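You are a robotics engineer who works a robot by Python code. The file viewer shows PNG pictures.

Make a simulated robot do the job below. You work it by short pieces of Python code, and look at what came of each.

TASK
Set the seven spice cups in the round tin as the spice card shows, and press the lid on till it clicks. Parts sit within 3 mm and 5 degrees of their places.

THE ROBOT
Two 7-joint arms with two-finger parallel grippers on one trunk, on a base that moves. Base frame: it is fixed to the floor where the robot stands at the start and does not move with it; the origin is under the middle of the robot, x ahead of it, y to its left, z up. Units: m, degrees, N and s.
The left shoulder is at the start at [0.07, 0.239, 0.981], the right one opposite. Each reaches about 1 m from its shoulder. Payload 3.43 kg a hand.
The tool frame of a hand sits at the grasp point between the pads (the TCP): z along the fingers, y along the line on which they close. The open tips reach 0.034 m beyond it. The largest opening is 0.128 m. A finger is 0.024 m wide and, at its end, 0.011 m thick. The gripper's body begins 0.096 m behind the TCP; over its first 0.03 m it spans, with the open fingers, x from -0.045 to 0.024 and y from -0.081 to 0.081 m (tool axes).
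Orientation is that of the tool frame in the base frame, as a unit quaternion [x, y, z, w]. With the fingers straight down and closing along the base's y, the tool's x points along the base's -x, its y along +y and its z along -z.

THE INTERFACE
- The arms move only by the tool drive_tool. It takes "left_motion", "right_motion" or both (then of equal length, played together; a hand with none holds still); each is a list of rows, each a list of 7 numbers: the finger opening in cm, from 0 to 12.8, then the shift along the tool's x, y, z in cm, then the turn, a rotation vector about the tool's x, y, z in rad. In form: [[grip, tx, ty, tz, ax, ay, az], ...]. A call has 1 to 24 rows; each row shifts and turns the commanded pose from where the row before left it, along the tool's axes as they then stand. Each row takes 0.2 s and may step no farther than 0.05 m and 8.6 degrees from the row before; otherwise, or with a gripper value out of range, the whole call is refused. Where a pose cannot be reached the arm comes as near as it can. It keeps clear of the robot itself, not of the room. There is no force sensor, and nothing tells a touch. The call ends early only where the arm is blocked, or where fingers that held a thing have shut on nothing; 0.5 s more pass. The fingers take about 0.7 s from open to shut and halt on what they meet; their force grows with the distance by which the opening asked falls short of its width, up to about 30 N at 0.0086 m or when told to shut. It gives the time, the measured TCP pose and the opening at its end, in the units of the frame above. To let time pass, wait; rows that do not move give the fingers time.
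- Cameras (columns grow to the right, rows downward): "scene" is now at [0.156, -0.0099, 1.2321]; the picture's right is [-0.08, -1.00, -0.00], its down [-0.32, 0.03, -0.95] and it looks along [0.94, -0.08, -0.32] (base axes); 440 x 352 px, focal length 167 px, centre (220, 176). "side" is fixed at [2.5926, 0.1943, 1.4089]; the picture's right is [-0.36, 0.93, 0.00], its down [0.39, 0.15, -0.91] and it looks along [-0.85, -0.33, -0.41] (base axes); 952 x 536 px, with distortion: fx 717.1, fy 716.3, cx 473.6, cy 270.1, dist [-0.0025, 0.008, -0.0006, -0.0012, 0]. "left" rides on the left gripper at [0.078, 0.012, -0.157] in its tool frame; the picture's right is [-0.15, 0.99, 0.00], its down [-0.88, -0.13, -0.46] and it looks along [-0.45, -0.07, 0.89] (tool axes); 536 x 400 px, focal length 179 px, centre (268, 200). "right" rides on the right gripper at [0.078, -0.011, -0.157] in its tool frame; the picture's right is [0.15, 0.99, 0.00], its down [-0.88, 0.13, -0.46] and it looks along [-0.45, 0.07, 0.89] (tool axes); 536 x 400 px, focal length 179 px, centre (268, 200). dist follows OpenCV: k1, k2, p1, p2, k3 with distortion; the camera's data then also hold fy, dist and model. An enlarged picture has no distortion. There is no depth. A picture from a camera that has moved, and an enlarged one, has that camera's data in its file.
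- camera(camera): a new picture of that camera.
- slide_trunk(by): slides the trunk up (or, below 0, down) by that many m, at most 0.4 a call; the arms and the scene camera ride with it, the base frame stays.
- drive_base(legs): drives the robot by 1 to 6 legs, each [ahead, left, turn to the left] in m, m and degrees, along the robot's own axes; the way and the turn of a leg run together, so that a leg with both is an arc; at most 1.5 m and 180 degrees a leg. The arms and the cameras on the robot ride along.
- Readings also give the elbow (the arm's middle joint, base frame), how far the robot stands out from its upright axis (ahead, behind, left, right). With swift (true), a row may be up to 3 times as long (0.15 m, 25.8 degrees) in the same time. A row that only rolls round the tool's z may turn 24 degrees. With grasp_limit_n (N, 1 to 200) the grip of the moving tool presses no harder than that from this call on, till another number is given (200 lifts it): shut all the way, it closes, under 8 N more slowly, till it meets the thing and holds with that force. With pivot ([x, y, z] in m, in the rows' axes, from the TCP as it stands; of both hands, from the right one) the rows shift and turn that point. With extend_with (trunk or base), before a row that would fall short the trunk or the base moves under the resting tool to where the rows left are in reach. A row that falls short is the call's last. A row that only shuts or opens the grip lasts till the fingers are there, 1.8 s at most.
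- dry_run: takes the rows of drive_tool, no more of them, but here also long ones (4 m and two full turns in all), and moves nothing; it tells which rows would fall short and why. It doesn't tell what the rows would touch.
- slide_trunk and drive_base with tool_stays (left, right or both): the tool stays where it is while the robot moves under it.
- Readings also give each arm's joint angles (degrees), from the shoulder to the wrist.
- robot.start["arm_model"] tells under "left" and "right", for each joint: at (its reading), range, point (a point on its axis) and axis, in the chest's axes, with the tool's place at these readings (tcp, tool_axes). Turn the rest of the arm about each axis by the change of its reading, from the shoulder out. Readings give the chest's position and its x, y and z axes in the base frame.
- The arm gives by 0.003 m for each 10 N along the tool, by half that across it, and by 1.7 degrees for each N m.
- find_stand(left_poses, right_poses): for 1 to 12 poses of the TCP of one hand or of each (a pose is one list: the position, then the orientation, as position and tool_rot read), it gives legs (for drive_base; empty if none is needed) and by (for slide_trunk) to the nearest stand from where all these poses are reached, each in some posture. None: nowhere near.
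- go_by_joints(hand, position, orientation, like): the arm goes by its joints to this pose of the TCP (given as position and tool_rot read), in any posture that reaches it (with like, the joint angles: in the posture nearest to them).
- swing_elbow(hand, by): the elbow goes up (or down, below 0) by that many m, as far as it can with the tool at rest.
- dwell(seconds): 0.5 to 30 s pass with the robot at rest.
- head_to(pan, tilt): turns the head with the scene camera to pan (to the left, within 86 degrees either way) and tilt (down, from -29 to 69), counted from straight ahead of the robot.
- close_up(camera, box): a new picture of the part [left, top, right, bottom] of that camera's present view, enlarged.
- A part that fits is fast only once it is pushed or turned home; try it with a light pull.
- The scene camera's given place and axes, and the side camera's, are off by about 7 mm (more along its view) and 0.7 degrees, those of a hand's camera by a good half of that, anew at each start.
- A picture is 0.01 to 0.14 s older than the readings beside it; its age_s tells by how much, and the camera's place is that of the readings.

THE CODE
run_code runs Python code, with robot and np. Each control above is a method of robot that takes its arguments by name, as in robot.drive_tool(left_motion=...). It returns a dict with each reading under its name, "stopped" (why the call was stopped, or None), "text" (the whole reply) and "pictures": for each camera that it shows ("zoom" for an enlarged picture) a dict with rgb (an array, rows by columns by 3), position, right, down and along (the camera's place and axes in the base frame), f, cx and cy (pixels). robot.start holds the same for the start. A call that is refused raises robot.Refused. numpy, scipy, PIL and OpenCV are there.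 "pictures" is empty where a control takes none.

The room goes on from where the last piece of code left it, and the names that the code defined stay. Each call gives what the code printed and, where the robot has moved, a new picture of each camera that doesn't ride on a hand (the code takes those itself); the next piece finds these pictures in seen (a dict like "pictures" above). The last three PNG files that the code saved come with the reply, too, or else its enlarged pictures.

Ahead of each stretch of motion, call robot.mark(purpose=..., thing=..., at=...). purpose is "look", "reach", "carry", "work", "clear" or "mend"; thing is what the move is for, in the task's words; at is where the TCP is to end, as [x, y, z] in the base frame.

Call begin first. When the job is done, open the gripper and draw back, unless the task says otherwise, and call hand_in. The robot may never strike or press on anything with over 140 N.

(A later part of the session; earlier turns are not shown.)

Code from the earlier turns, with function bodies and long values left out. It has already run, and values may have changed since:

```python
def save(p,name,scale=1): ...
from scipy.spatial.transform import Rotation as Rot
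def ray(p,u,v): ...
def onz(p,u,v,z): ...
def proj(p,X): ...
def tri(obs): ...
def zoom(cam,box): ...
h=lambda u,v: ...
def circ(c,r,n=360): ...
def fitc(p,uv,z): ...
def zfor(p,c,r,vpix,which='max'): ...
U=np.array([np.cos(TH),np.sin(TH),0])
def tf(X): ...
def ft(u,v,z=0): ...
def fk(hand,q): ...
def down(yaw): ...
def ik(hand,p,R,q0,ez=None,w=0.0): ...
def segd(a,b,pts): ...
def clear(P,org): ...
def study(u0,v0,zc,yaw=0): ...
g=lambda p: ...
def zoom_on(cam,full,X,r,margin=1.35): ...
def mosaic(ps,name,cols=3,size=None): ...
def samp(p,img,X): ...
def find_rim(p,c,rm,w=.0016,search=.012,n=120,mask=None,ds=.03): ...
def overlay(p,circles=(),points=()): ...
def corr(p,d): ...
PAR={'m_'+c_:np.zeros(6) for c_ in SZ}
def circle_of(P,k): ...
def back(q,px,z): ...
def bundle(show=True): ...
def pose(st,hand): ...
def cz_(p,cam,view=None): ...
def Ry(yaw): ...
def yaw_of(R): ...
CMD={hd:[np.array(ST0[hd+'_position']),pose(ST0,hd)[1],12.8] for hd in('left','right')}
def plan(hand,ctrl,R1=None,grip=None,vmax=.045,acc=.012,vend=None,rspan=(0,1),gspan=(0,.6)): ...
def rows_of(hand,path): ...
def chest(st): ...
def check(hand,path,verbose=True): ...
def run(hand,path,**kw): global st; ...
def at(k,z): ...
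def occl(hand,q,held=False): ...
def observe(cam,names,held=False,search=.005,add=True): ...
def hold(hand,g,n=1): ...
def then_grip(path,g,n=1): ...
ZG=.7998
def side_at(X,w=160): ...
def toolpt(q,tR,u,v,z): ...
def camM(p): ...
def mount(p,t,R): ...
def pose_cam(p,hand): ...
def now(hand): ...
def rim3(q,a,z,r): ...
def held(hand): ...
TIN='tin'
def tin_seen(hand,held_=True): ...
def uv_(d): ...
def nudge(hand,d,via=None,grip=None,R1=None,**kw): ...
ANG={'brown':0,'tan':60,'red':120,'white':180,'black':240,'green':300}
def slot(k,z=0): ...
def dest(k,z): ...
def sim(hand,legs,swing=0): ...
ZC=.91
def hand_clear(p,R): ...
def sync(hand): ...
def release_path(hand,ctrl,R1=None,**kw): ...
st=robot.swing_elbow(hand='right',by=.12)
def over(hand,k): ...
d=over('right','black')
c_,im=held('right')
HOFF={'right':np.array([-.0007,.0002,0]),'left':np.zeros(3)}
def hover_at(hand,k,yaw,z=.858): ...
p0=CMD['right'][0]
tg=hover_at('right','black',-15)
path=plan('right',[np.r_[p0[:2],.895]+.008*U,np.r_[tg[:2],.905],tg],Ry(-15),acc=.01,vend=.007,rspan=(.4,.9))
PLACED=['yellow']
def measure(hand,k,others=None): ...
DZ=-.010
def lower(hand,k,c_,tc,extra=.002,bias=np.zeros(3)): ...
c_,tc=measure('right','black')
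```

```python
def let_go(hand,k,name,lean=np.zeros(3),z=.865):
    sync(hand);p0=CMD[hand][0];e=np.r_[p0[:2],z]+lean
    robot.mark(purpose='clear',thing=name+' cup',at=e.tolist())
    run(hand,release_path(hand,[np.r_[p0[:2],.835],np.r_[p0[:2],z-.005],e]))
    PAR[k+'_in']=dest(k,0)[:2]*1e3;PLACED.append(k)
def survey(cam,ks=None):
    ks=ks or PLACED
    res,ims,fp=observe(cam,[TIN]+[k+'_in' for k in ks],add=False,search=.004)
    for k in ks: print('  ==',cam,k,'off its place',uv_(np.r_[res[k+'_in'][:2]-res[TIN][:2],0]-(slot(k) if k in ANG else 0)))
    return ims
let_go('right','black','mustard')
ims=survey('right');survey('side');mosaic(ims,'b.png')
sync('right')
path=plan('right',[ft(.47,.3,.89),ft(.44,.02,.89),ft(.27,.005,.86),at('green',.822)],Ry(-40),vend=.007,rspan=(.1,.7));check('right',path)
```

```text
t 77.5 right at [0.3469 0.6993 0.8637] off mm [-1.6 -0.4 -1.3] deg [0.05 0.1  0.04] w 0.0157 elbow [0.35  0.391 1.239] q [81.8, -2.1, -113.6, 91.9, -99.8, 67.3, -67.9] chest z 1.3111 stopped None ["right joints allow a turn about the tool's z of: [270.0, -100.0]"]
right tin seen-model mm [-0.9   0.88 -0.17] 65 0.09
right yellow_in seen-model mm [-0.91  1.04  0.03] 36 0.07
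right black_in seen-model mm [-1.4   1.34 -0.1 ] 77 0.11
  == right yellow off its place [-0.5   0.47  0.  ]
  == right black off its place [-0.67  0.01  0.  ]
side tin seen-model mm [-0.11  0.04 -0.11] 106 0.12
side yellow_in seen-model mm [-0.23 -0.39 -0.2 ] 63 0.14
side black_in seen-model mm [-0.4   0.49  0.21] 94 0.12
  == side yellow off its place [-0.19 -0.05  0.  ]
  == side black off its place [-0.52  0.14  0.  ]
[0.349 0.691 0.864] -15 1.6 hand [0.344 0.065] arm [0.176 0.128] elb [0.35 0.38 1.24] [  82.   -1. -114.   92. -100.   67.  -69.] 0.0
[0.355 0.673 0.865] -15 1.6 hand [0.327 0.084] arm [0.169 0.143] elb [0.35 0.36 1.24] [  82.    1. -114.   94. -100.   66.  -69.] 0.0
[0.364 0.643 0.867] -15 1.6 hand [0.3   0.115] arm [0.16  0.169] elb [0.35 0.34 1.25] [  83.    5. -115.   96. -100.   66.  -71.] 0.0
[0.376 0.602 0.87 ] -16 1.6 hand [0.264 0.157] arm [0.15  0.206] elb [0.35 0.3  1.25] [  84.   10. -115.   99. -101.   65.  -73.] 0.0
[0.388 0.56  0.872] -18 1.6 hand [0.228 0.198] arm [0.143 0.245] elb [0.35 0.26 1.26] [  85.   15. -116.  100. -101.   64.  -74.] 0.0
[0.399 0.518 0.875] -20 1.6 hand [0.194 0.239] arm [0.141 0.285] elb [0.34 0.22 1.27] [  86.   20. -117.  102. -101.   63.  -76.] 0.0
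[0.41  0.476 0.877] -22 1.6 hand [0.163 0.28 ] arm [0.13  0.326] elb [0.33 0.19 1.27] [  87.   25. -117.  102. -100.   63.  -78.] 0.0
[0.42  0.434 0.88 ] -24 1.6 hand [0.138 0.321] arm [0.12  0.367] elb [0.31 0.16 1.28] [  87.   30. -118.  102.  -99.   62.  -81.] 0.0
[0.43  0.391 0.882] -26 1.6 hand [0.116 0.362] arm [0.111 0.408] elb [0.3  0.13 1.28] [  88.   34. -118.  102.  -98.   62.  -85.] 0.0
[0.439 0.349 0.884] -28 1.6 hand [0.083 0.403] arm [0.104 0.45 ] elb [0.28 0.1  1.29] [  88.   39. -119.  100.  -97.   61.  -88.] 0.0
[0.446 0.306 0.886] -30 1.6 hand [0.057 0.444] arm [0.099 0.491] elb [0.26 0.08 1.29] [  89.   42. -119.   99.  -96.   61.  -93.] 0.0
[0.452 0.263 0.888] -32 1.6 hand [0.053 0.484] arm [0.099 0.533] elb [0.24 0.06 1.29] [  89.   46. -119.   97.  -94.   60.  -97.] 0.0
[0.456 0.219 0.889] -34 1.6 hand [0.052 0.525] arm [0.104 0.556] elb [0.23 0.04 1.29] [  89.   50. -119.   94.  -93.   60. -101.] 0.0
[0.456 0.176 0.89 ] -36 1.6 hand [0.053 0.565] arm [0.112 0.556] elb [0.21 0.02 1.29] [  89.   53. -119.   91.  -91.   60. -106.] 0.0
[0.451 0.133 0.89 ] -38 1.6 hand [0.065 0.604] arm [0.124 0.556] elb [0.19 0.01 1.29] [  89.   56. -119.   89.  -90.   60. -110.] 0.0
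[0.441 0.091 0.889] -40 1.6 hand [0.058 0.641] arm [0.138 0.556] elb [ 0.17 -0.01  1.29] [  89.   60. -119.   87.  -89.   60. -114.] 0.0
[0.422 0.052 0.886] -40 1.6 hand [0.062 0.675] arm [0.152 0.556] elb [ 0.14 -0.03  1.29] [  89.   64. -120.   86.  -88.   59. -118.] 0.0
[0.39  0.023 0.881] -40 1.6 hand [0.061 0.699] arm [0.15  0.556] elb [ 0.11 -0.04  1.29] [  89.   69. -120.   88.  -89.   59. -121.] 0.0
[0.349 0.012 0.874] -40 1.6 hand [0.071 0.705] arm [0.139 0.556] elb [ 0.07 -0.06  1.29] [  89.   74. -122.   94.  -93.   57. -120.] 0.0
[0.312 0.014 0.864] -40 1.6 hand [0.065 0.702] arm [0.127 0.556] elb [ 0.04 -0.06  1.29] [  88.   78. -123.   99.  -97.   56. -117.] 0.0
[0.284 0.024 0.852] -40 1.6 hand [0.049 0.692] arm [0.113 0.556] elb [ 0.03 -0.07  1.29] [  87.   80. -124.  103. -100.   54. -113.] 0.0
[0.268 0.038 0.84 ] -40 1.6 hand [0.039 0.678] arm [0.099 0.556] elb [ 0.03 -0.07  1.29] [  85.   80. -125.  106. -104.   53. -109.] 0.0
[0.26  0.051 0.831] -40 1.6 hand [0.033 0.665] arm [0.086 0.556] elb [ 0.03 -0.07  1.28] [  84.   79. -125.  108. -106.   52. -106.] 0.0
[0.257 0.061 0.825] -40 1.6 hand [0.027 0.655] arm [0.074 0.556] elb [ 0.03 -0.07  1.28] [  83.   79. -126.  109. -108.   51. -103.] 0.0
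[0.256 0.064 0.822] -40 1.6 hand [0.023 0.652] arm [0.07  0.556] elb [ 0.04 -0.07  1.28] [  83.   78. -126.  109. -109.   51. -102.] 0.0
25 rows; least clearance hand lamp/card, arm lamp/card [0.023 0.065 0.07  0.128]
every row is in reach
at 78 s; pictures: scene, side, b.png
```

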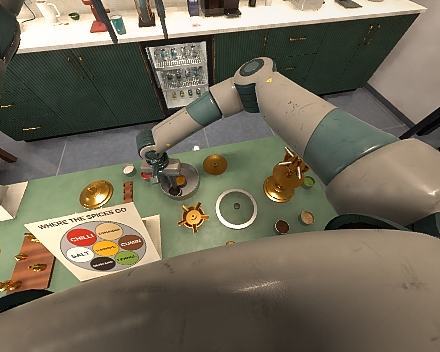

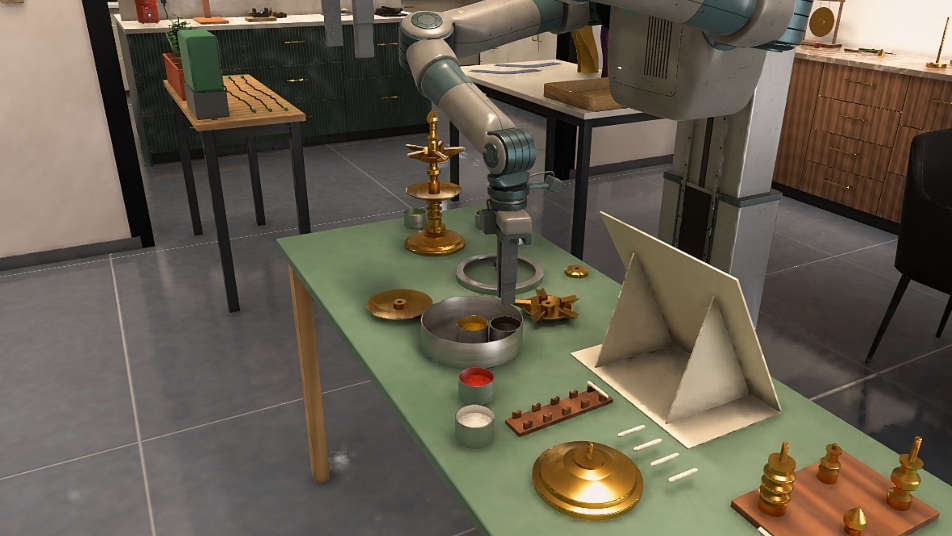

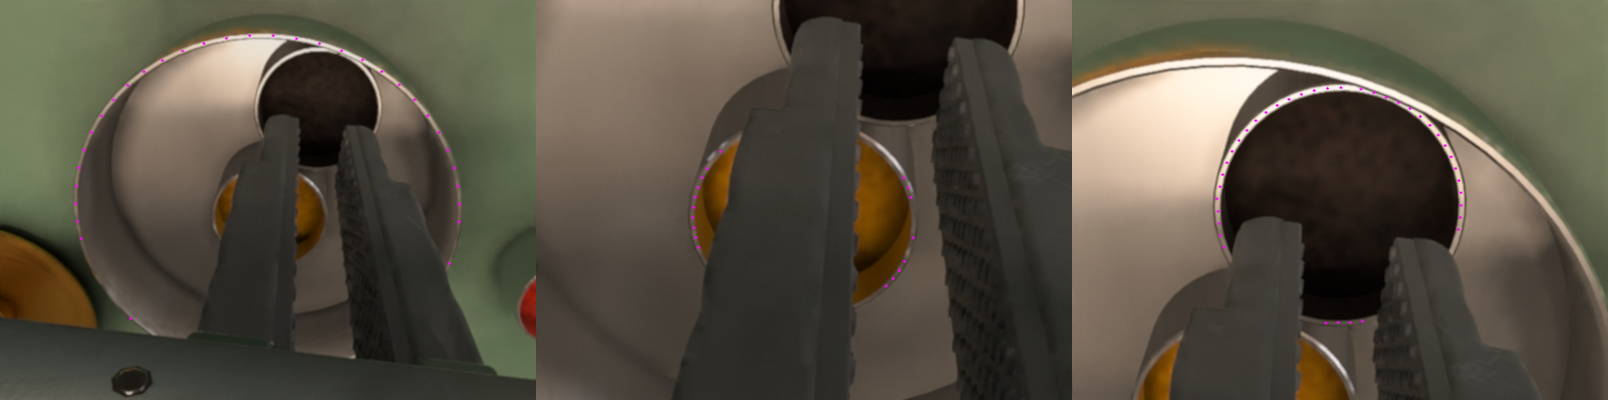

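```python
robot.mark(purpose='reach',thing='fennel cup',at=at('green',ZG).tolist())
path=plan('right',[ft(.475,.3,.89),ft(.445,.02,.89),ft(.27,.005,.86),at('green',.822)],Ry(-40),vend=.007,vmax=.049,rspan=(.1,.7));print(len(path))
run('right',path)
d=over('right','green')
save(side_at(at('green',.92),300),'c.png');c=proj(robot.camera(camera='scene')['pictures']['scene'],at('green',.92))[0];save(zoom('scene',[c[0]-45,c[1]-36,c[0]+45,c[1]+36]),'a.png',2)
```

```text
24
t 83.4 right at [0.2563 0.0631 0.8209] off mm [-0.4 -1.5 -1.1] deg [0.31 0.19 0.26] w 0.0157 elbow [ 0.031 -0.07   1.278] q [80.7, 78.7, -122.8, 109.9, -109.1, 52.0, -102.3] chest z 1.3108 stopped None ["right joints allow a turn about the tool's z of: [270.0, -70.0]"]
right green seen-model mm [-0.55  1.71  0.01] 75 0.12
to go [ -0.75   0.64 -20.76] rim z by size 0.7756 tilt [-0.2   0.25]
at 83 s; pictures: scene, side, b.png, c.png, a.png
```

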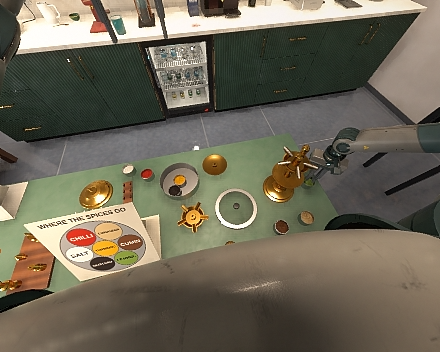

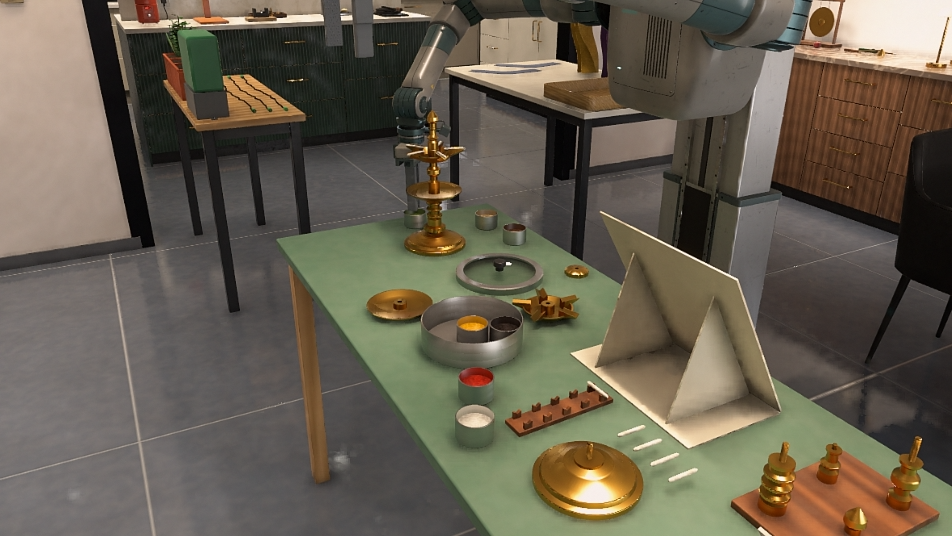

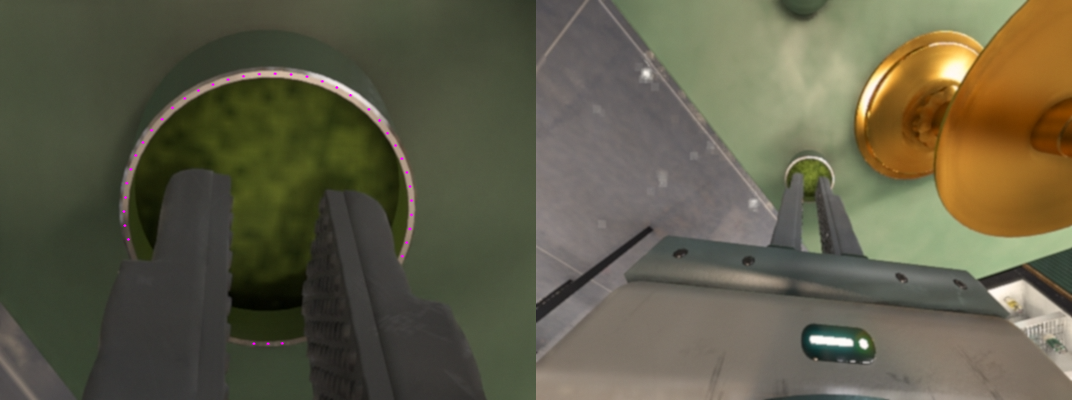

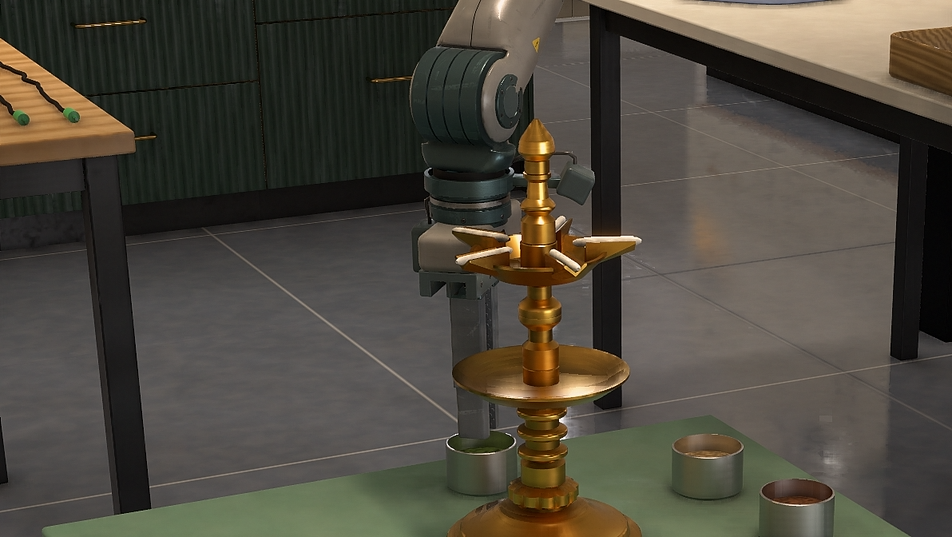

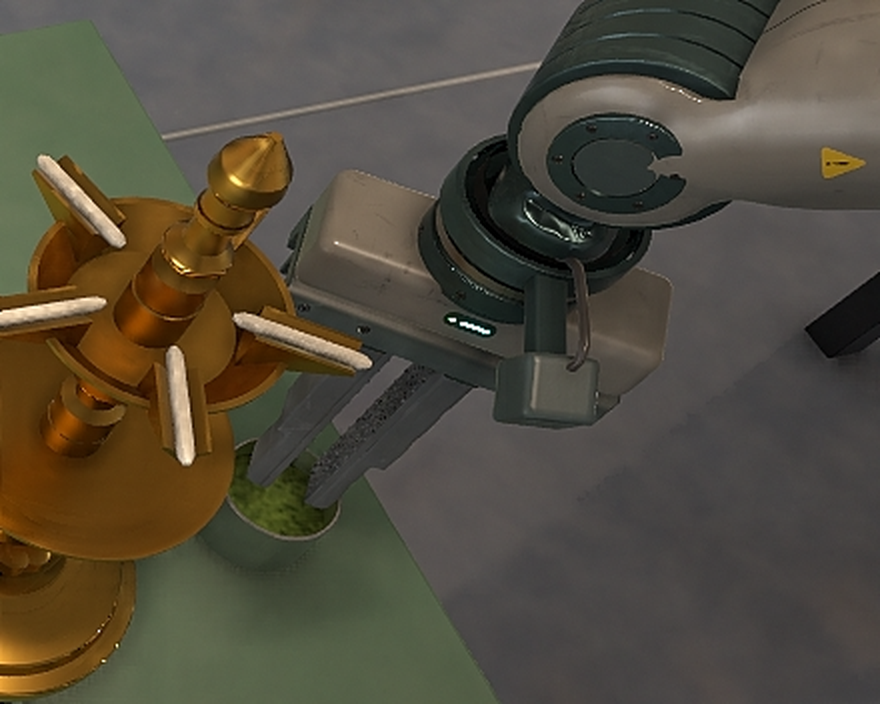

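```python
d=d+[0,0,-.001]
nudge('right',d,via=[d*[1,1,.3]],grip=3.3,acc=.008,vend=.005)
c_,im=held('right');mosaic([im],'b.png',1)
sync('right');p0=CMD['right'][0];tg=hover_at('right','green',-20)
ctrl=[np.r_[p0[:2],.83],ft(.29,.015,.87),ft(.44,.04,.9),ft(.475,.3,.91),np.r_[tg[:2],.905],tg]
path=plan('right',ctrl,Ry(-20),acc=.012,vend=.009,vmax=.049,rspan=(.35,.9));check('right',path)
```

```text
t 89.2 right at [0.2555 0.0649 0.7995] off mm [ 0.7 -1.2  1.5] deg [ 0.02 -0.32  0.26] w 0.0269 elbow [ 0.042 -0.065  1.266] q [78.0, 77.1, -123.1, 108.1, -110.5, 48.8, -101.1] chest z 1.3108 stopped None ["right joints allow a turn about the tool's z of: [270.0, -70.0]"]
asked [ -0.75   0.64 -21.76] error [ 1.78 -0.2   2.06]
held rim in tool mm [-0.19  0.56 23.22] 79 tcp [0.2561 0.0651 0.8001] tilt [0.27 0.  ]
[0.256 0.065 0.808] -40 3.3 hand [0.024 0.651] arm [0.061 0.557] elb [ 0.04 -0.07  1.27] [  79.   77. -123.  108. -110.   50. -102.] 0.0
[0.26  0.059 0.827] -40 3.3 hand [0.027 0.657] arm [0.078 0.557] elb [ 0.03 -0.07  1.28] [  81.   79. -122.  109. -108.   52. -104.] 0.0
[0.273 0.041 0.85 ] -40 3.3 hand [0.035 0.676] arm [0.102 0.557] elb [ 0.02 -0.07  1.28] [  83.   80. -120.  107. -104.   55. -109.] 0.0
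[0.307 0.024 0.87 ] -40 3.3 hand [0.053 0.692] arm [0.123 0.557] elb [ 0.04 -0.07  1.29] [  86.   79. -119.  102.  -99.   58. -115.] 0.0
[0.353 0.026 0.883] -40 3.3 hand [0.064 0.692] arm [0.137 0.557] elb [ 0.07 -0.06  1.29] [  87.   74. -117.   96.  -94.   60. -117.] 0.0
[0.398 0.04  0.892] -40 3.3 hand [0.06  0.682] arm [0.151 0.557] elb [ 0.11 -0.04  1.29] [  87.   68. -116.   90.  -91.   62. -118.] 0.0
[0.43  0.076 0.898] -40 3.3 hand [0.066 0.653] arm [0.144 0.557] elb [ 0.15 -0.02  1.29] [  88.   63. -115.   89.  -91.   63. -114.] 0.0
[0.448 0.12  0.902] -40 3.3 hand [0.073 0.614] arm [0.132 0.557] elb [ 0.17 -0.01  1.29] [  88.   59. -115.   90.  -91.   64. -109.] 0.0
[0.457 0.168 0.905] -38 3.3 hand [0.069 0.572] arm [0.121 0.557] elb [0.2  0.01 1.29] [  88.   55. -114.   92.  -92.   64. -105.] 0.0
[0.461 0.216 0.907] -36 3.3 hand [0.07  0.529] arm [0.114 0.557] elb [0.22 0.03 1.29] [  88.   51. -114.   94.  -93.   65. -100.] 0.0
[0.46  0.265 0.908] -34 3.3 hand [0.064 0.484] arm [0.111 0.538] elb [0.24 0.05 1.29] [  88.   47. -114.   96.  -94.   65.  -96.] 0.0
[0.454 0.313 0.908] -32 3.3 hand [0.072 0.439] arm [0.112 0.494] elb [0.26 0.07 1.29] [  88.   43. -114.   99.  -96.   66.  -91.] 0.0
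[0.445 0.36  0.908] -30 3.3 hand [0.101 0.393] arm [0.117 0.448] elb [0.28 0.1  1.28] [  88.   38. -113.  101.  -97.   66.  -87.] 0.0
[0.433 0.407 0.908] -28 3.3 hand [0.133 0.347] arm [0.124 0.403] elb [0.3  0.13 1.28] [  87.   34. -113.  103.  -98.   67.  -82.] 0.0
[0.418 0.453 0.908] -26 3.3 hand [0.153 0.302] arm [0.132 0.358] elb [0.31 0.16 1.28] [  87.   29. -113.  104.  -99.   67.  -78.] 0.0
[0.401 0.499 0.907] -24 3.3 hand [0.181 0.256] arm [0.141 0.312] elb [0.33 0.19 1.27] [  86.   24. -112.  105. -100.   68.  -74.] 0.0
[0.385 0.544 0.904] -21 3.3 hand [0.215 0.21 ] arm [0.143 0.268] elb [0.34 0.23 1.27] [  85.   19. -112.  104. -101.   69.  -71.] 0.0
[0.37  0.583 0.898] -20 3.3 hand [0.245 0.17 ] arm [0.143 0.228] elb [0.35 0.27 1.26] [  84.   14. -111.  103. -101.   69.  -68.] 0.0
[0.359 0.613 0.889] -20 3.3 hand [0.269 0.137] arm [0.145 0.197] elb [0.35 0.3  1.25] [  83.   10. -111.  102. -102.   70.  -66.] 0.0
[0.352 0.632 0.877] -20 3.3 hand [0.285 0.116] arm [0.144 0.174] elb [0.35 0.32 1.24] [  82.    7. -112.  100. -103.   70.  -64.] 0.0
[0.349 0.64  0.864] -20 3.3 hand [0.291 0.108] arm [0.141 0.161] elb [0.35 0.33 1.23] [  80.    6. -112.   98. -104.   69.  -64.] 0.0
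[0.349 0.64  0.858] -20 3.3 hand [0.292 0.107] arm [0.138 0.158] elb [0.35 0.33 1.22] [  80.    6. -112.   98. -104.   69.  -64.] 0.0
22 rows; least clearance hand lamp/card, arm lamp/card [0.024 0.107 0.061 0.158]
every row is in reach
at 94 s; pictures: scene, side, b.png
```

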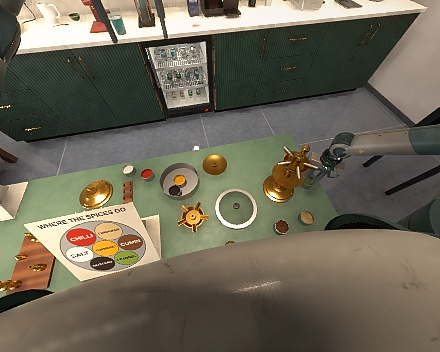

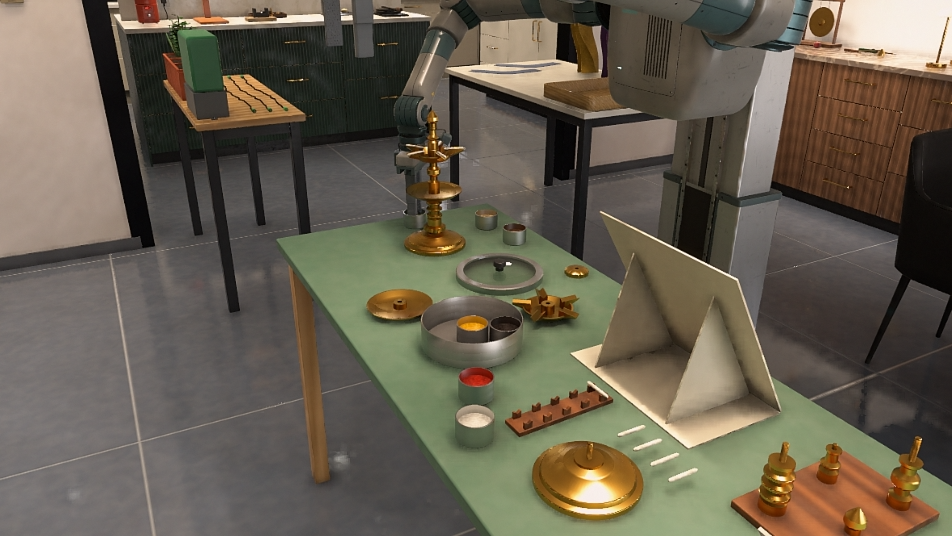

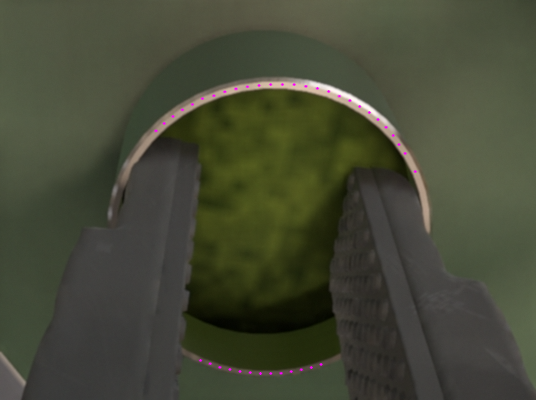

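```python
robot.mark(purpose='carry',thing='fennel cup',at=dest('green',.804).tolist())
run('right',plan('right',ctrl,Ry(-20),acc=.011,vend=.007,vmax=.049,rspan=(.35,.9)))
c_,tc=measure('right','green')
```

```text
t 100.0 right at [0.3493 0.6405 0.8587] off mm [ 0.4 -0.   0.7] deg [ 0.1  -0.06  0.06] w 0.0268 elbow [0.351 0.331 1.23 ] q [80.9, 5.9, -113.0, 99.0, -103.9, 68.1, -62.8] chest z 1.309 stopped None ["right joints allow a turn about the tool's z of: [260.0, -110.0]"]
held rim in tool mm [-0.37  0.39 23.52] 78 tcp [0.3487 0.6408 0.8586] tilt [ 0.   -0.02]
right tin seen-model mm [ 0.47 -0.06  0.04] 73 0.13
cup - slot [-0.85  0.58 45.66]
at 104 s; pictures: scene, side, b.png, c.png
```

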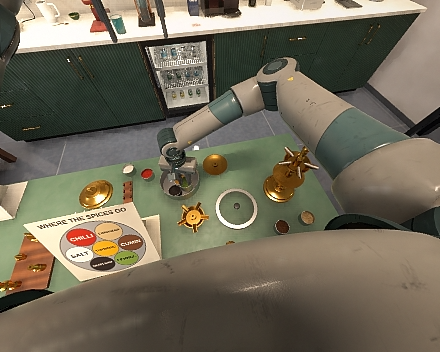

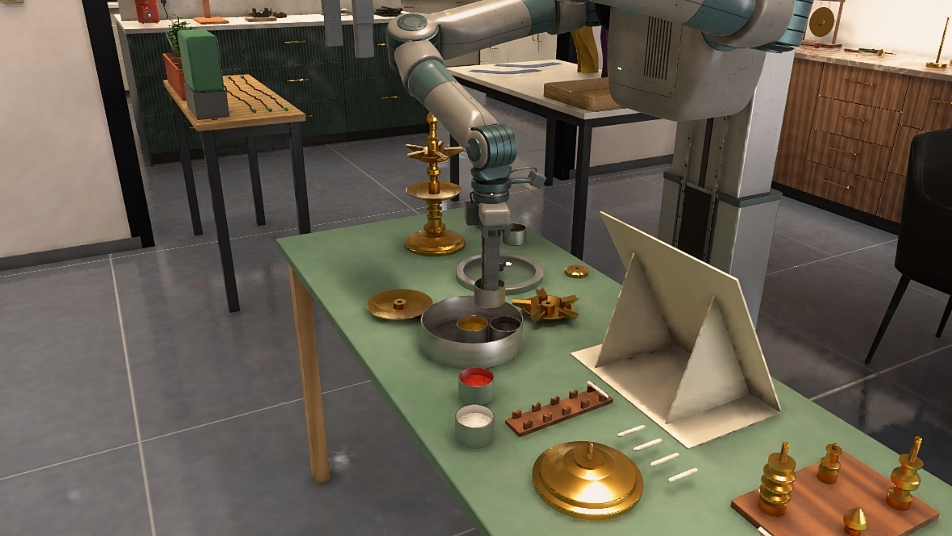

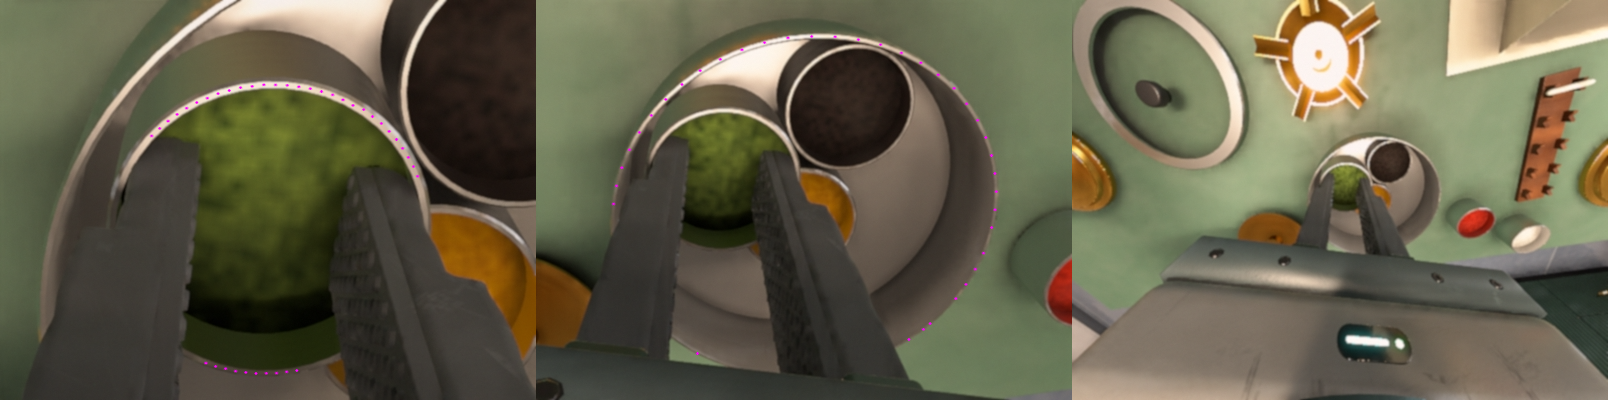

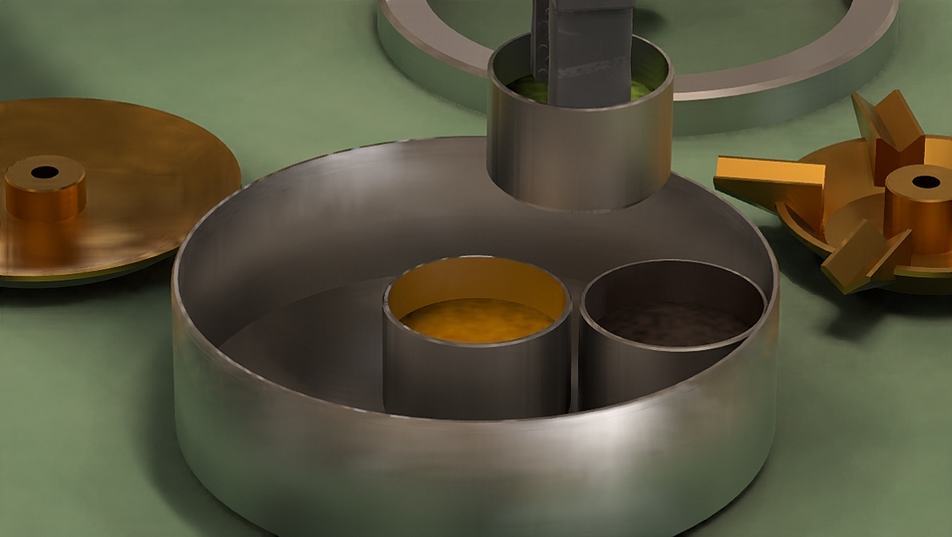

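```python
lower('right','green',c_,tc,bias=.0003*U)
c_,tc=measure('right','green')
def seated(k,c_,tc,tol=.0013):
    e=c_-tc-slot(k,DZ);return np.hypot(*e[:2])<tol and abs(e[2])<.0016
if seated('green',c_,tc):
    let_go('right','green','fennel');ims=survey('right');survey('side');mosaic(ims,'a.png',2)
```

```text
t 108.3 right at [0.3496 0.6399 0.8049] off mm [-0.2 -0.1  4. ] deg [ 0.08 -0.31  0.06] w 0.0268 elbow [0.341 0.337 1.192] q [76.0, 5.0, -115.4, 93.7, -107.5, 65.0, -64.8] chest z 1.3094 stopped None ["right joints allow a turn about the tool's z of: [280.0, -110.0]"]
asked [  1.15  -0.58 -57.66] error [ 0.01 -1.17  2.35]
held rim in tool mm [-0.66  0.5  23.95] 76 tcp [0.3498 0.639  0.8032] tilt [0.39 0.47]
right tin seen-model mm [-0.85  0.05 -0.44] 59 0.12
cup - slot [ 1.29 -0.29 -9.7 ]
at 113 s; pictures: scene, side, b.png, c.png
```

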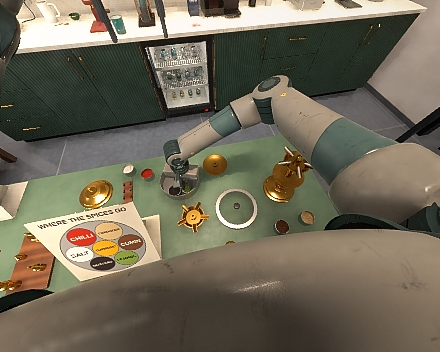

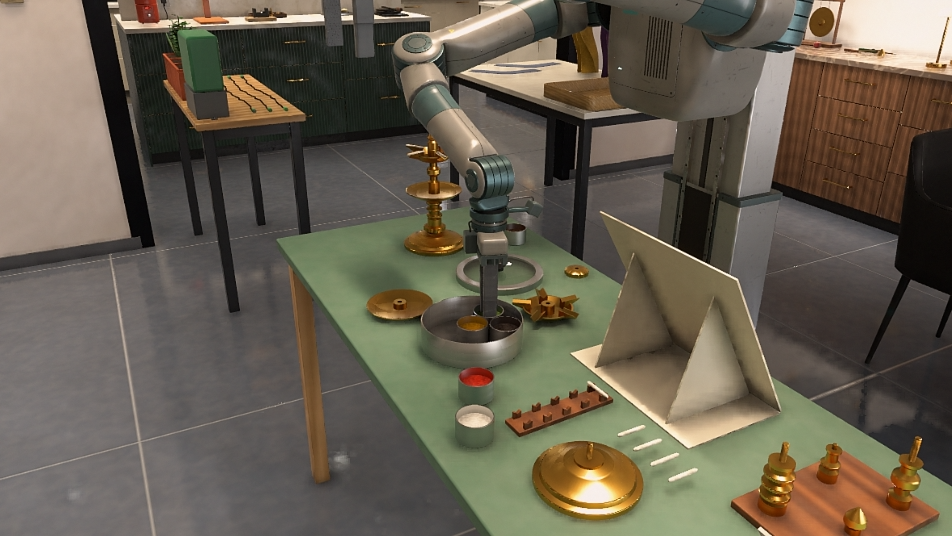

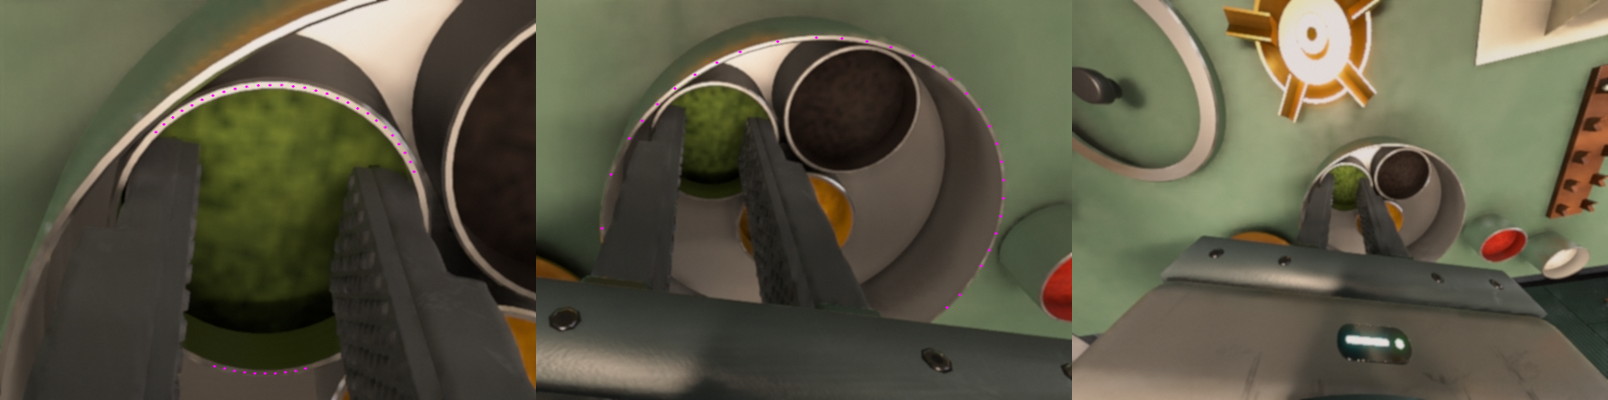

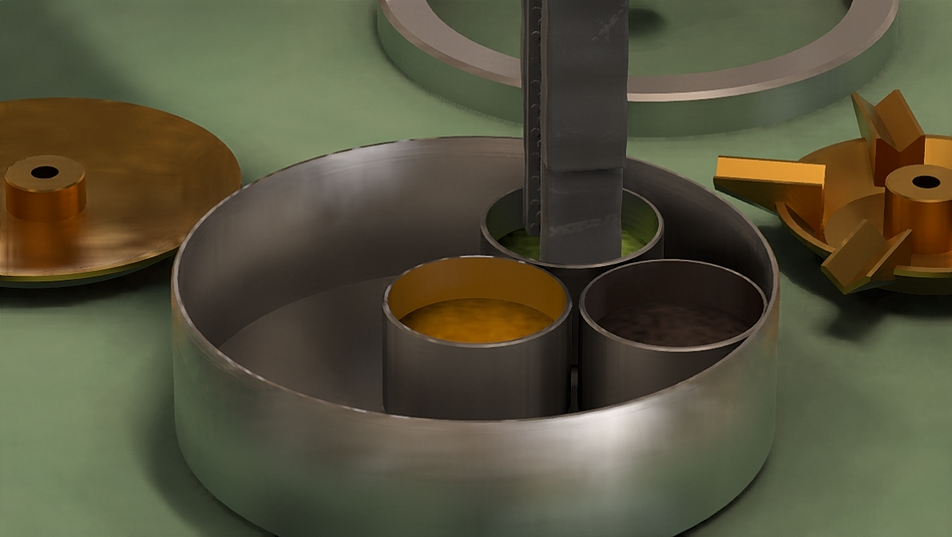

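```python
st_keep=st;sync('right');keepR=[np.copy(x) for x in CMD['right']];keepL=[np.copy(x) for x in CMD['left']]
for up in(.07,.10):
    st=dict(st_keep);st['chest position']=np.array(st['chest position'])+[0,0,up]
    CMD['right'][0]=keepR[0]+[0,0,up];CMD['left'][0]=keepL[0]+[0,0,up];print(up)
    HAND='right'
    sim('right',[('to brown',[ft(.1,.36,.87),at('brown',.85),at('brown',.8)],-20),
    ('brown in',[at('brown',.86),ft(.2,.45,.89),dest('brown',ZC),dest('brown',.805)],-25),
    ('to tan',[dest('brown',.87),ft(.09,.38,.86),at('tan',.85),at('tan',.8)],0),
    ('tan in',[at('tan',.86),ft(.09,.38,.87),dest('tan',ZC),dest('tan',.805)],-25),
    ('to lid',[dest('tan',.87),ft(.216,.438,.87),ft(.216,.438,.795)],-25),
    ('lid on',[ft(.216,.438,.89),at('tin',.89),at('tin',.83)],-25)])
    HAND='left'
    sim('left',[('to red',[at('red',1.1),at('red',.8)],20),
    ('red in',[at('red',.89),dest('red',.89),dest('red',.805)],20),
    ('to white',[dest('red',.87),at('white',.87),at('white',.8)],20),
    ('white in',[at('white',.89),dest('white',.89),dest('white',.805)],20)])
st=st_keep;CMD['right']=[keepR[0],keepR[1],3.3];CMD['left']=[keepL[0],keepL[1],12.8];HAND='right'
```

```text
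0.07
to brown 15 [0.073 0.113 0.07  0.168] elb [0.16 0.02 1.23] [  63.   53. -141.  131. -161.   59.  -52.] maxstep 7.0 q4max 141.0 0.0
brown in 16 [0.059 0.15  0.078 0.198] elb [0.33 0.33 1.22] [  70.    5. -116.   78. -106.   60.  -74.] maxstep 10.0 q4max 139.0 0.0
to tan 18 [0.053 0.151 0.067 0.199] elb [ 0.07 -0.05  1.3 ] [  72.   70. -146.  123. -155.   43.  -92.] maxstep 11.0 q4max 140.0 0.0
tan in 20 [0.053 0.159 0.07  0.218] elb [0.31 0.37 1.19] [  66.    0. -107.   62. -105.   64.  -86.] maxstep 11.0 q4max 141.0 0.0
to lid 12 [0.084 0.16  0.018 0.219] elb [0.25 0.14 1.18] [  61.   32. -119.  117. -136.   67.  -55.] maxstep 11.0 q4max 121.0 0.0
lid on 12 [0.084 0.105 0.022 0.164] elb [0.32 0.37 1.2 ] [  66.    0. -106.   74. -110.   69.  -75.] maxstep 9.0 q4max 123.0 0.0
to red 18 [0.505 0.134 0.531 0.075] elb [0.23 1.03 1.15] [ 51.  33. -77.  77.  60. -74.  65.] maxstep 8.0 q4max 94.0 0.0
red in 9 [0.381 0.128 0.408 0.062] elb [0.25 0.96 1.13] [ 51.  23. -80.  79.  56. -78.  77.] maxstep 4.0 q4max 90.0 0.0
to white 10 [0.381 0.137 0.41  0.065] elb [0.24 1.04 1.16] [ 53.  35. -75.  62.  66. -70.  48.] maxstep 6.0 q4max 85.0 0.0
white in 11 [0.393 0.085 0.418 0.051] elb [0.23 1.01 1.12] [ 48.  30. -80.  91.  53. -79.  82.] maxstep 8.0 q4max 97.0 0.0
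0.1
to brown 15 [0.073 0.118 0.081 0.183] elb [0.16 0.03 1.25] [  60.   51. -140.  127. -162.   57.  -51.] maxstep 6.0 q4max 136.0 0.0
brown in 16 [0.059 0.15  0.083 0.198] elb [0.32 0.34 1.23] [  67.    4. -117.   73. -107.   58.  -76.] maxstep 10.0 q4max 135.0 0.0
to tan 18 [0.053 0.151 0.074 0.199] elb [ 0.09 -0.04  1.31] [  68.   66. -146.  119. -158.   40.  -87.] maxstep 10.0 q4max 135.0 0.0
tan in 20 [0.053 0.159 0.079 0.218] elb [0.31 0.39 1.21] [  63.   -2. -108.   57. -105.   62.  -89.] maxstep 12.0 q4max 137.0 0.0
to lid 12 [0.084 0.16  0.029 0.219] elb [0.24 0.15 1.2 ] [  59.   31. -120.  113. -137.   64.  -55.] maxstep 11.0 q4max 117.0 0.0
lid on 12 [0.084 0.105 0.033 0.164] elb [0.31 0.38 1.21] [  64.   -1. -108.   69. -110.   66.  -77.] maxstep 9.0 q4max 119.0 0.0
to red 18 [0.505 0.134 0.531 0.086] elb [0.23 1.02 1.16] [ 49.  31. -78.  73.  59. -71.  63.] maxstep 8.0 q4max 93.0 0.0
red in 9 [0.381 0.128 0.408 0.079] elb [0.25 0.95 1.15] [ 49.  21. -80.  75.  55. -75.  75.] maxstep 4.0 q4max 86.0 0.0
to white 10 [0.381 0.137 0.41  0.082] elb [0.24 1.02 1.18] [ 51.  32. -75.  57.  66. -67.  46.] maxstep 7.0 q4max 81.0 0.0
white in 11 [0.393 0.085 0.418 0.06 ] elb [0.22 1.   1.14] [ 46.  28. -80.  87.  52. -76.  81.] maxstep 9.0 q4max 93.0 0.0
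at 115 s; pictures: none, as the robot has not moved
```

```python
sync('right')
robot.mark(purpose='clear',thing='fennel cup',at=(CMD['right'][0]+[0,0,.1]).tolist())
run('right',hold('right',1.6))
assert st['right_gripper_width']<.02
st=robot.slide_trunk(by=.10);print(st['time_s'],st['stopped'],tf(st['right_position']),st['right_joint angles'])
PAR['green_in']=dest('green',0)[:2]*1e3;PLACED.append('green')
ims=survey('right');survey('side');mosaic(ims,'a.png',2)
res,ims,fp=observe('scene',['brown','tan'],add=False)
def fullsync(hand):
    sync(hand);CMD[hand][1]=Rot.from_matrix([pose(st,hand)[1],now(hand)[1]]).mean().as_matrix()
fullsync('right');fullsync('left')
path=plan('right',[ft(.1,.36,.87),at('brown',.85),at('brown',.822)],Ry(-20),vend=.007);check('right',path)
```

```text
t 118.0 right at [0.3503 0.6385 0.8023] off mm [-0.4 -0.4 -2.2] deg [ 0.14 -0.22  0.06] w 0.0172 elbow [0.341 0.337 1.191] q [75.9, 5.0, -115.5, 93.4, -107.6, 65.0, -65.0] chest z 1.3082 stopped None ["right joints allow a turn about the tool's z of: [280.0, -110.0]"]
120.0 None [0.35062067 0.63852678 0.8993    ] [75.8, 4.8, -116.0, 93.3, -107.6, 64.5, -64.8]
right tin seen-model mm [-0.42 -1.1  -0.02] 78 0.12
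right yellow_in seen-model mm [-0.43 -0.25 -0.58] 42 0.13
right black_in seen-model mm [-1.04 -0.46 -0.07] 115 0.06
right green_in seen-model mm [-0.03 -2.76  0.02] 89 0.08
  == right yellow off its place [-0.95  0.99  0.  ]
  == right black off its place [-0.88  0.08  0.  ]
  == right green off its place [ 1.39 -0.98  0.  ]
side tin seen-model mm [-0.   -0.04 -0.11] 111 0.11
side yellow_in seen-model mm [0.66 0.16 0.34] 92 0.16
side black_in seen-model mm [-0.22  0.44  0.24] 99 0.14
side green_in seen-model mm [ 1.19 -1.56  0.56] 83 0.15
  == side yellow off its place [-0.02  0.94  0.  ]
  == side black off its place [-0.48  0.22  0.  ]
  == side green off its place [ 1.9  -0.35  0.  ]
scene brown seen-model mm [ 0.22 -0.2   0.17] 83 0.14
scene tan seen-model mm [ 0.31 -0.38  0.09] 115 0.13
[0.345 0.632 0.899] -20 1.6 hand [0.283 0.117] arm [0.196 0.182] elb [0.34 0.33 1.29] [  76.    6. -116.   94. -108.   64.  -64.] 0.0
[0.333 0.618 0.897] -20 1.6 hand [0.266 0.129] arm [0.187 0.185] elb [0.34 0.32 1.29] [  75.    8. -117.   98. -110.   65.  -62.] 0.0
[0.312 0.596 0.895] -20 1.6 hand [0.238 0.144] arm [0.177 0.193] elb [0.34 0.3  1.29] [  75.   10. -118.  103. -113.   65.  -59.] 0.0
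[0.285 0.565 0.892] -20 1.6 hand [0.202 0.16 ] arm [0.164 0.21 ] elb [0.33 0.27 1.28] [  74.   14. -120.  109. -118.   65.  -55.] 0.0
[0.257 0.534 0.888] -20 1.6 hand [0.168 0.184] arm [0.145 0.233] elb [0.32 0.24 1.28] [  74.   18. -121.  115. -122.   66.  -52.] 0.0
[0.23  0.502 0.885] -20 1.6 hand [0.138 0.214] arm [0.123 0.259] elb [0.31 0.21 1.27] [  72.   22. -123.  121. -127.   67.  -49.] 0.0
[0.203 0.47  0.881] -20 1.6 hand [0.115 0.246] arm [0.104 0.289] elb [0.3  0.18 1.26] [  71.   26. -126.  125. -132.   68.  -47.] 0.0
[0.176 0.438 0.877] -20 1.6 hand [0.104 0.28 ] arm [0.089 0.322] elb [0.28 0.15 1.26] [  70.   30. -128.  129. -138.   69.  -46.] 0.0
[0.15  0.406 0.873] -20 1.6 hand [0.095 0.315] arm [0.08  0.356] elb [0.26 0.12 1.25] [  68.   35. -131.  133. -143.   69.  -45.] 0.0
[0.124 0.373 0.869] -20 1.6 hand [0.078 0.351] arm [0.082 0.392] elb [0.24 0.09 1.25] [  66.   40. -134.  135. -149.   69.  -45.] 0.0
[0.103 0.343 0.864] -20 1.6 hand [0.078 0.384] arm [0.091 0.425] elb [0.21 0.06 1.25] [  65.   45. -137.  136. -154.   68.  -46.] 0.0
[0.091 0.315 0.859] -20 1.6 hand [0.08  0.412] arm [0.101 0.453] elb [0.19 0.04 1.26] [  65.   49. -139.  136. -157.   66.  -48.] 0.0
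[0.086 0.294 0.85 ] -20 1.6 hand [0.077 0.433] arm [0.106 0.473] elb [0.17 0.02 1.27] [  65.   52. -141.  135. -159.   62.  -50.] 0.0
[0.084 0.282 0.837] -20 1.6 hand [0.075 0.443] arm [0.102 0.483] elb [0.16 0.02 1.27] [  64.   53. -141.  133. -161.   60.  -51.] 0.0
[0.083 0.279 0.827] -20 1.6 hand [0.075 0.446] arm [0.096 0.485] elb [0.16 0.02 1.26] [  63.   53. -141.  131. -162.   59.  -51.] 0.0
[0.083 0.278 0.822] -20 1.6 hand [0.074 0.446] arm [0.093 0.484] elb [0.16 0.02 1.26] [  62.   52. -141.  130. -162.   58.  -51.] 0.0
16 rows; least clearance hand lamp/card, arm lamp/card [0.074 0.117 0.08  0.182]
every row is in reach
at 120 s; pictures: scene, side, a.png
```

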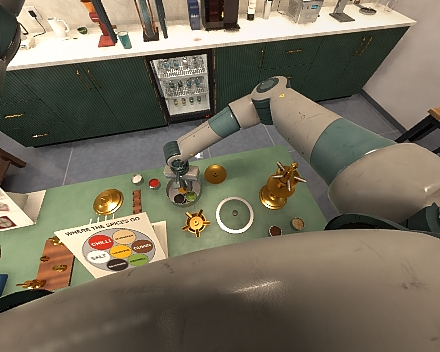

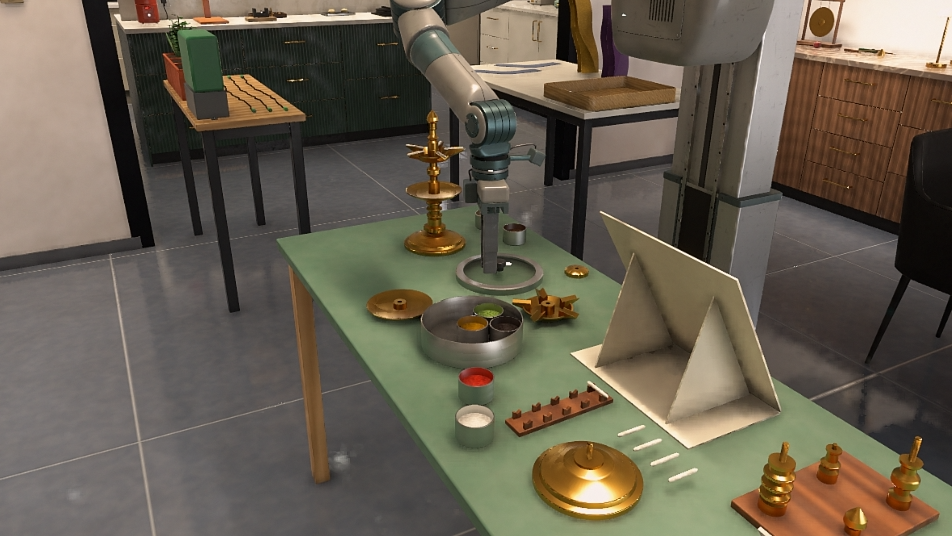

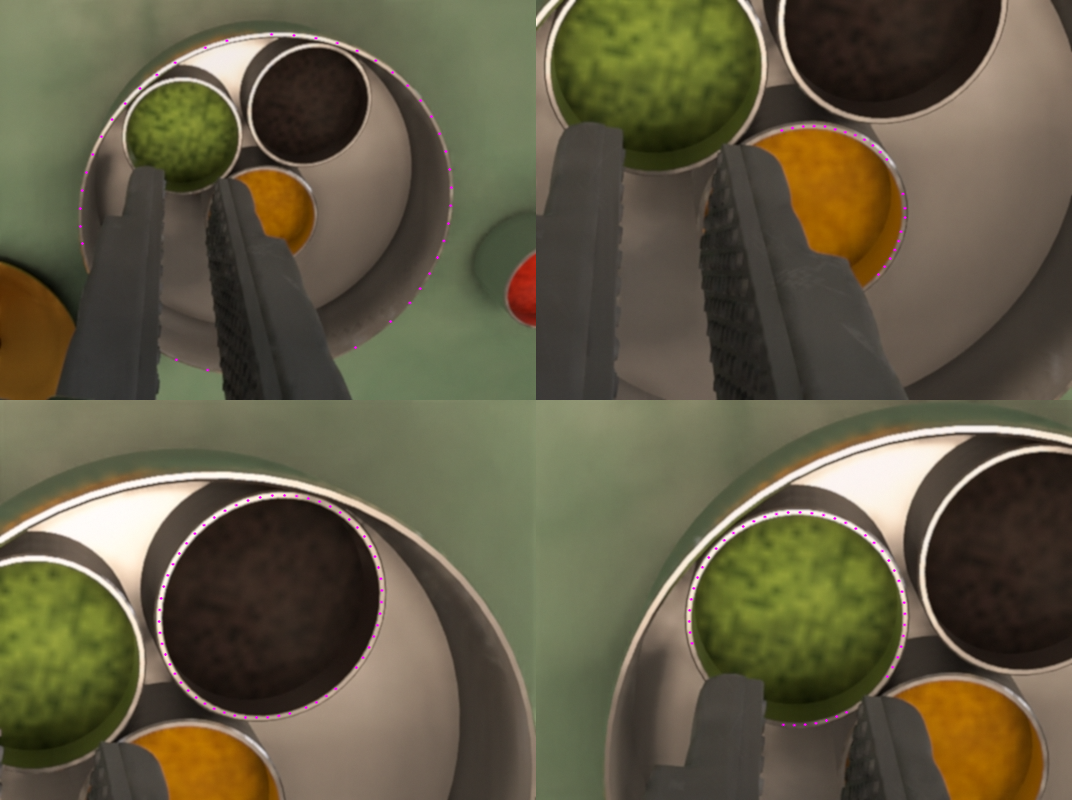

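```python
robot.mark(purpose='reach',thing='cumin cup',at=at('brown',ZG).tolist())
path=plan('right',[ft(.1,.36,.885),at('brown',.855),at('brown',.822)],Ry(-20),vend=.007)
run('right',path)
d=over('right','brown')
```

```text
t 124.2 right at [0.0833 0.2794 0.8238] off mm [1.1 0.6 1.8] deg [0.12 0.2  0.01] w 0.0172 elbow [ 0.088 -0.011  1.237] q [46.4, 59.8, -118.6, 130.7, -157.1, 64.4, -66.1] chest z 1.4122 stopped None ["right joints allow a turn about the tool's z of: [320.0, -120.0]"]
right brown seen-model mm [-0.07  0.2   0.15] 68 0.12
to go [ -0.8    0.05 -24.24] rim z by size 0.7766 tilt [-0.2   0.06]
at 124 s; pictures: scene, side, b.png
```

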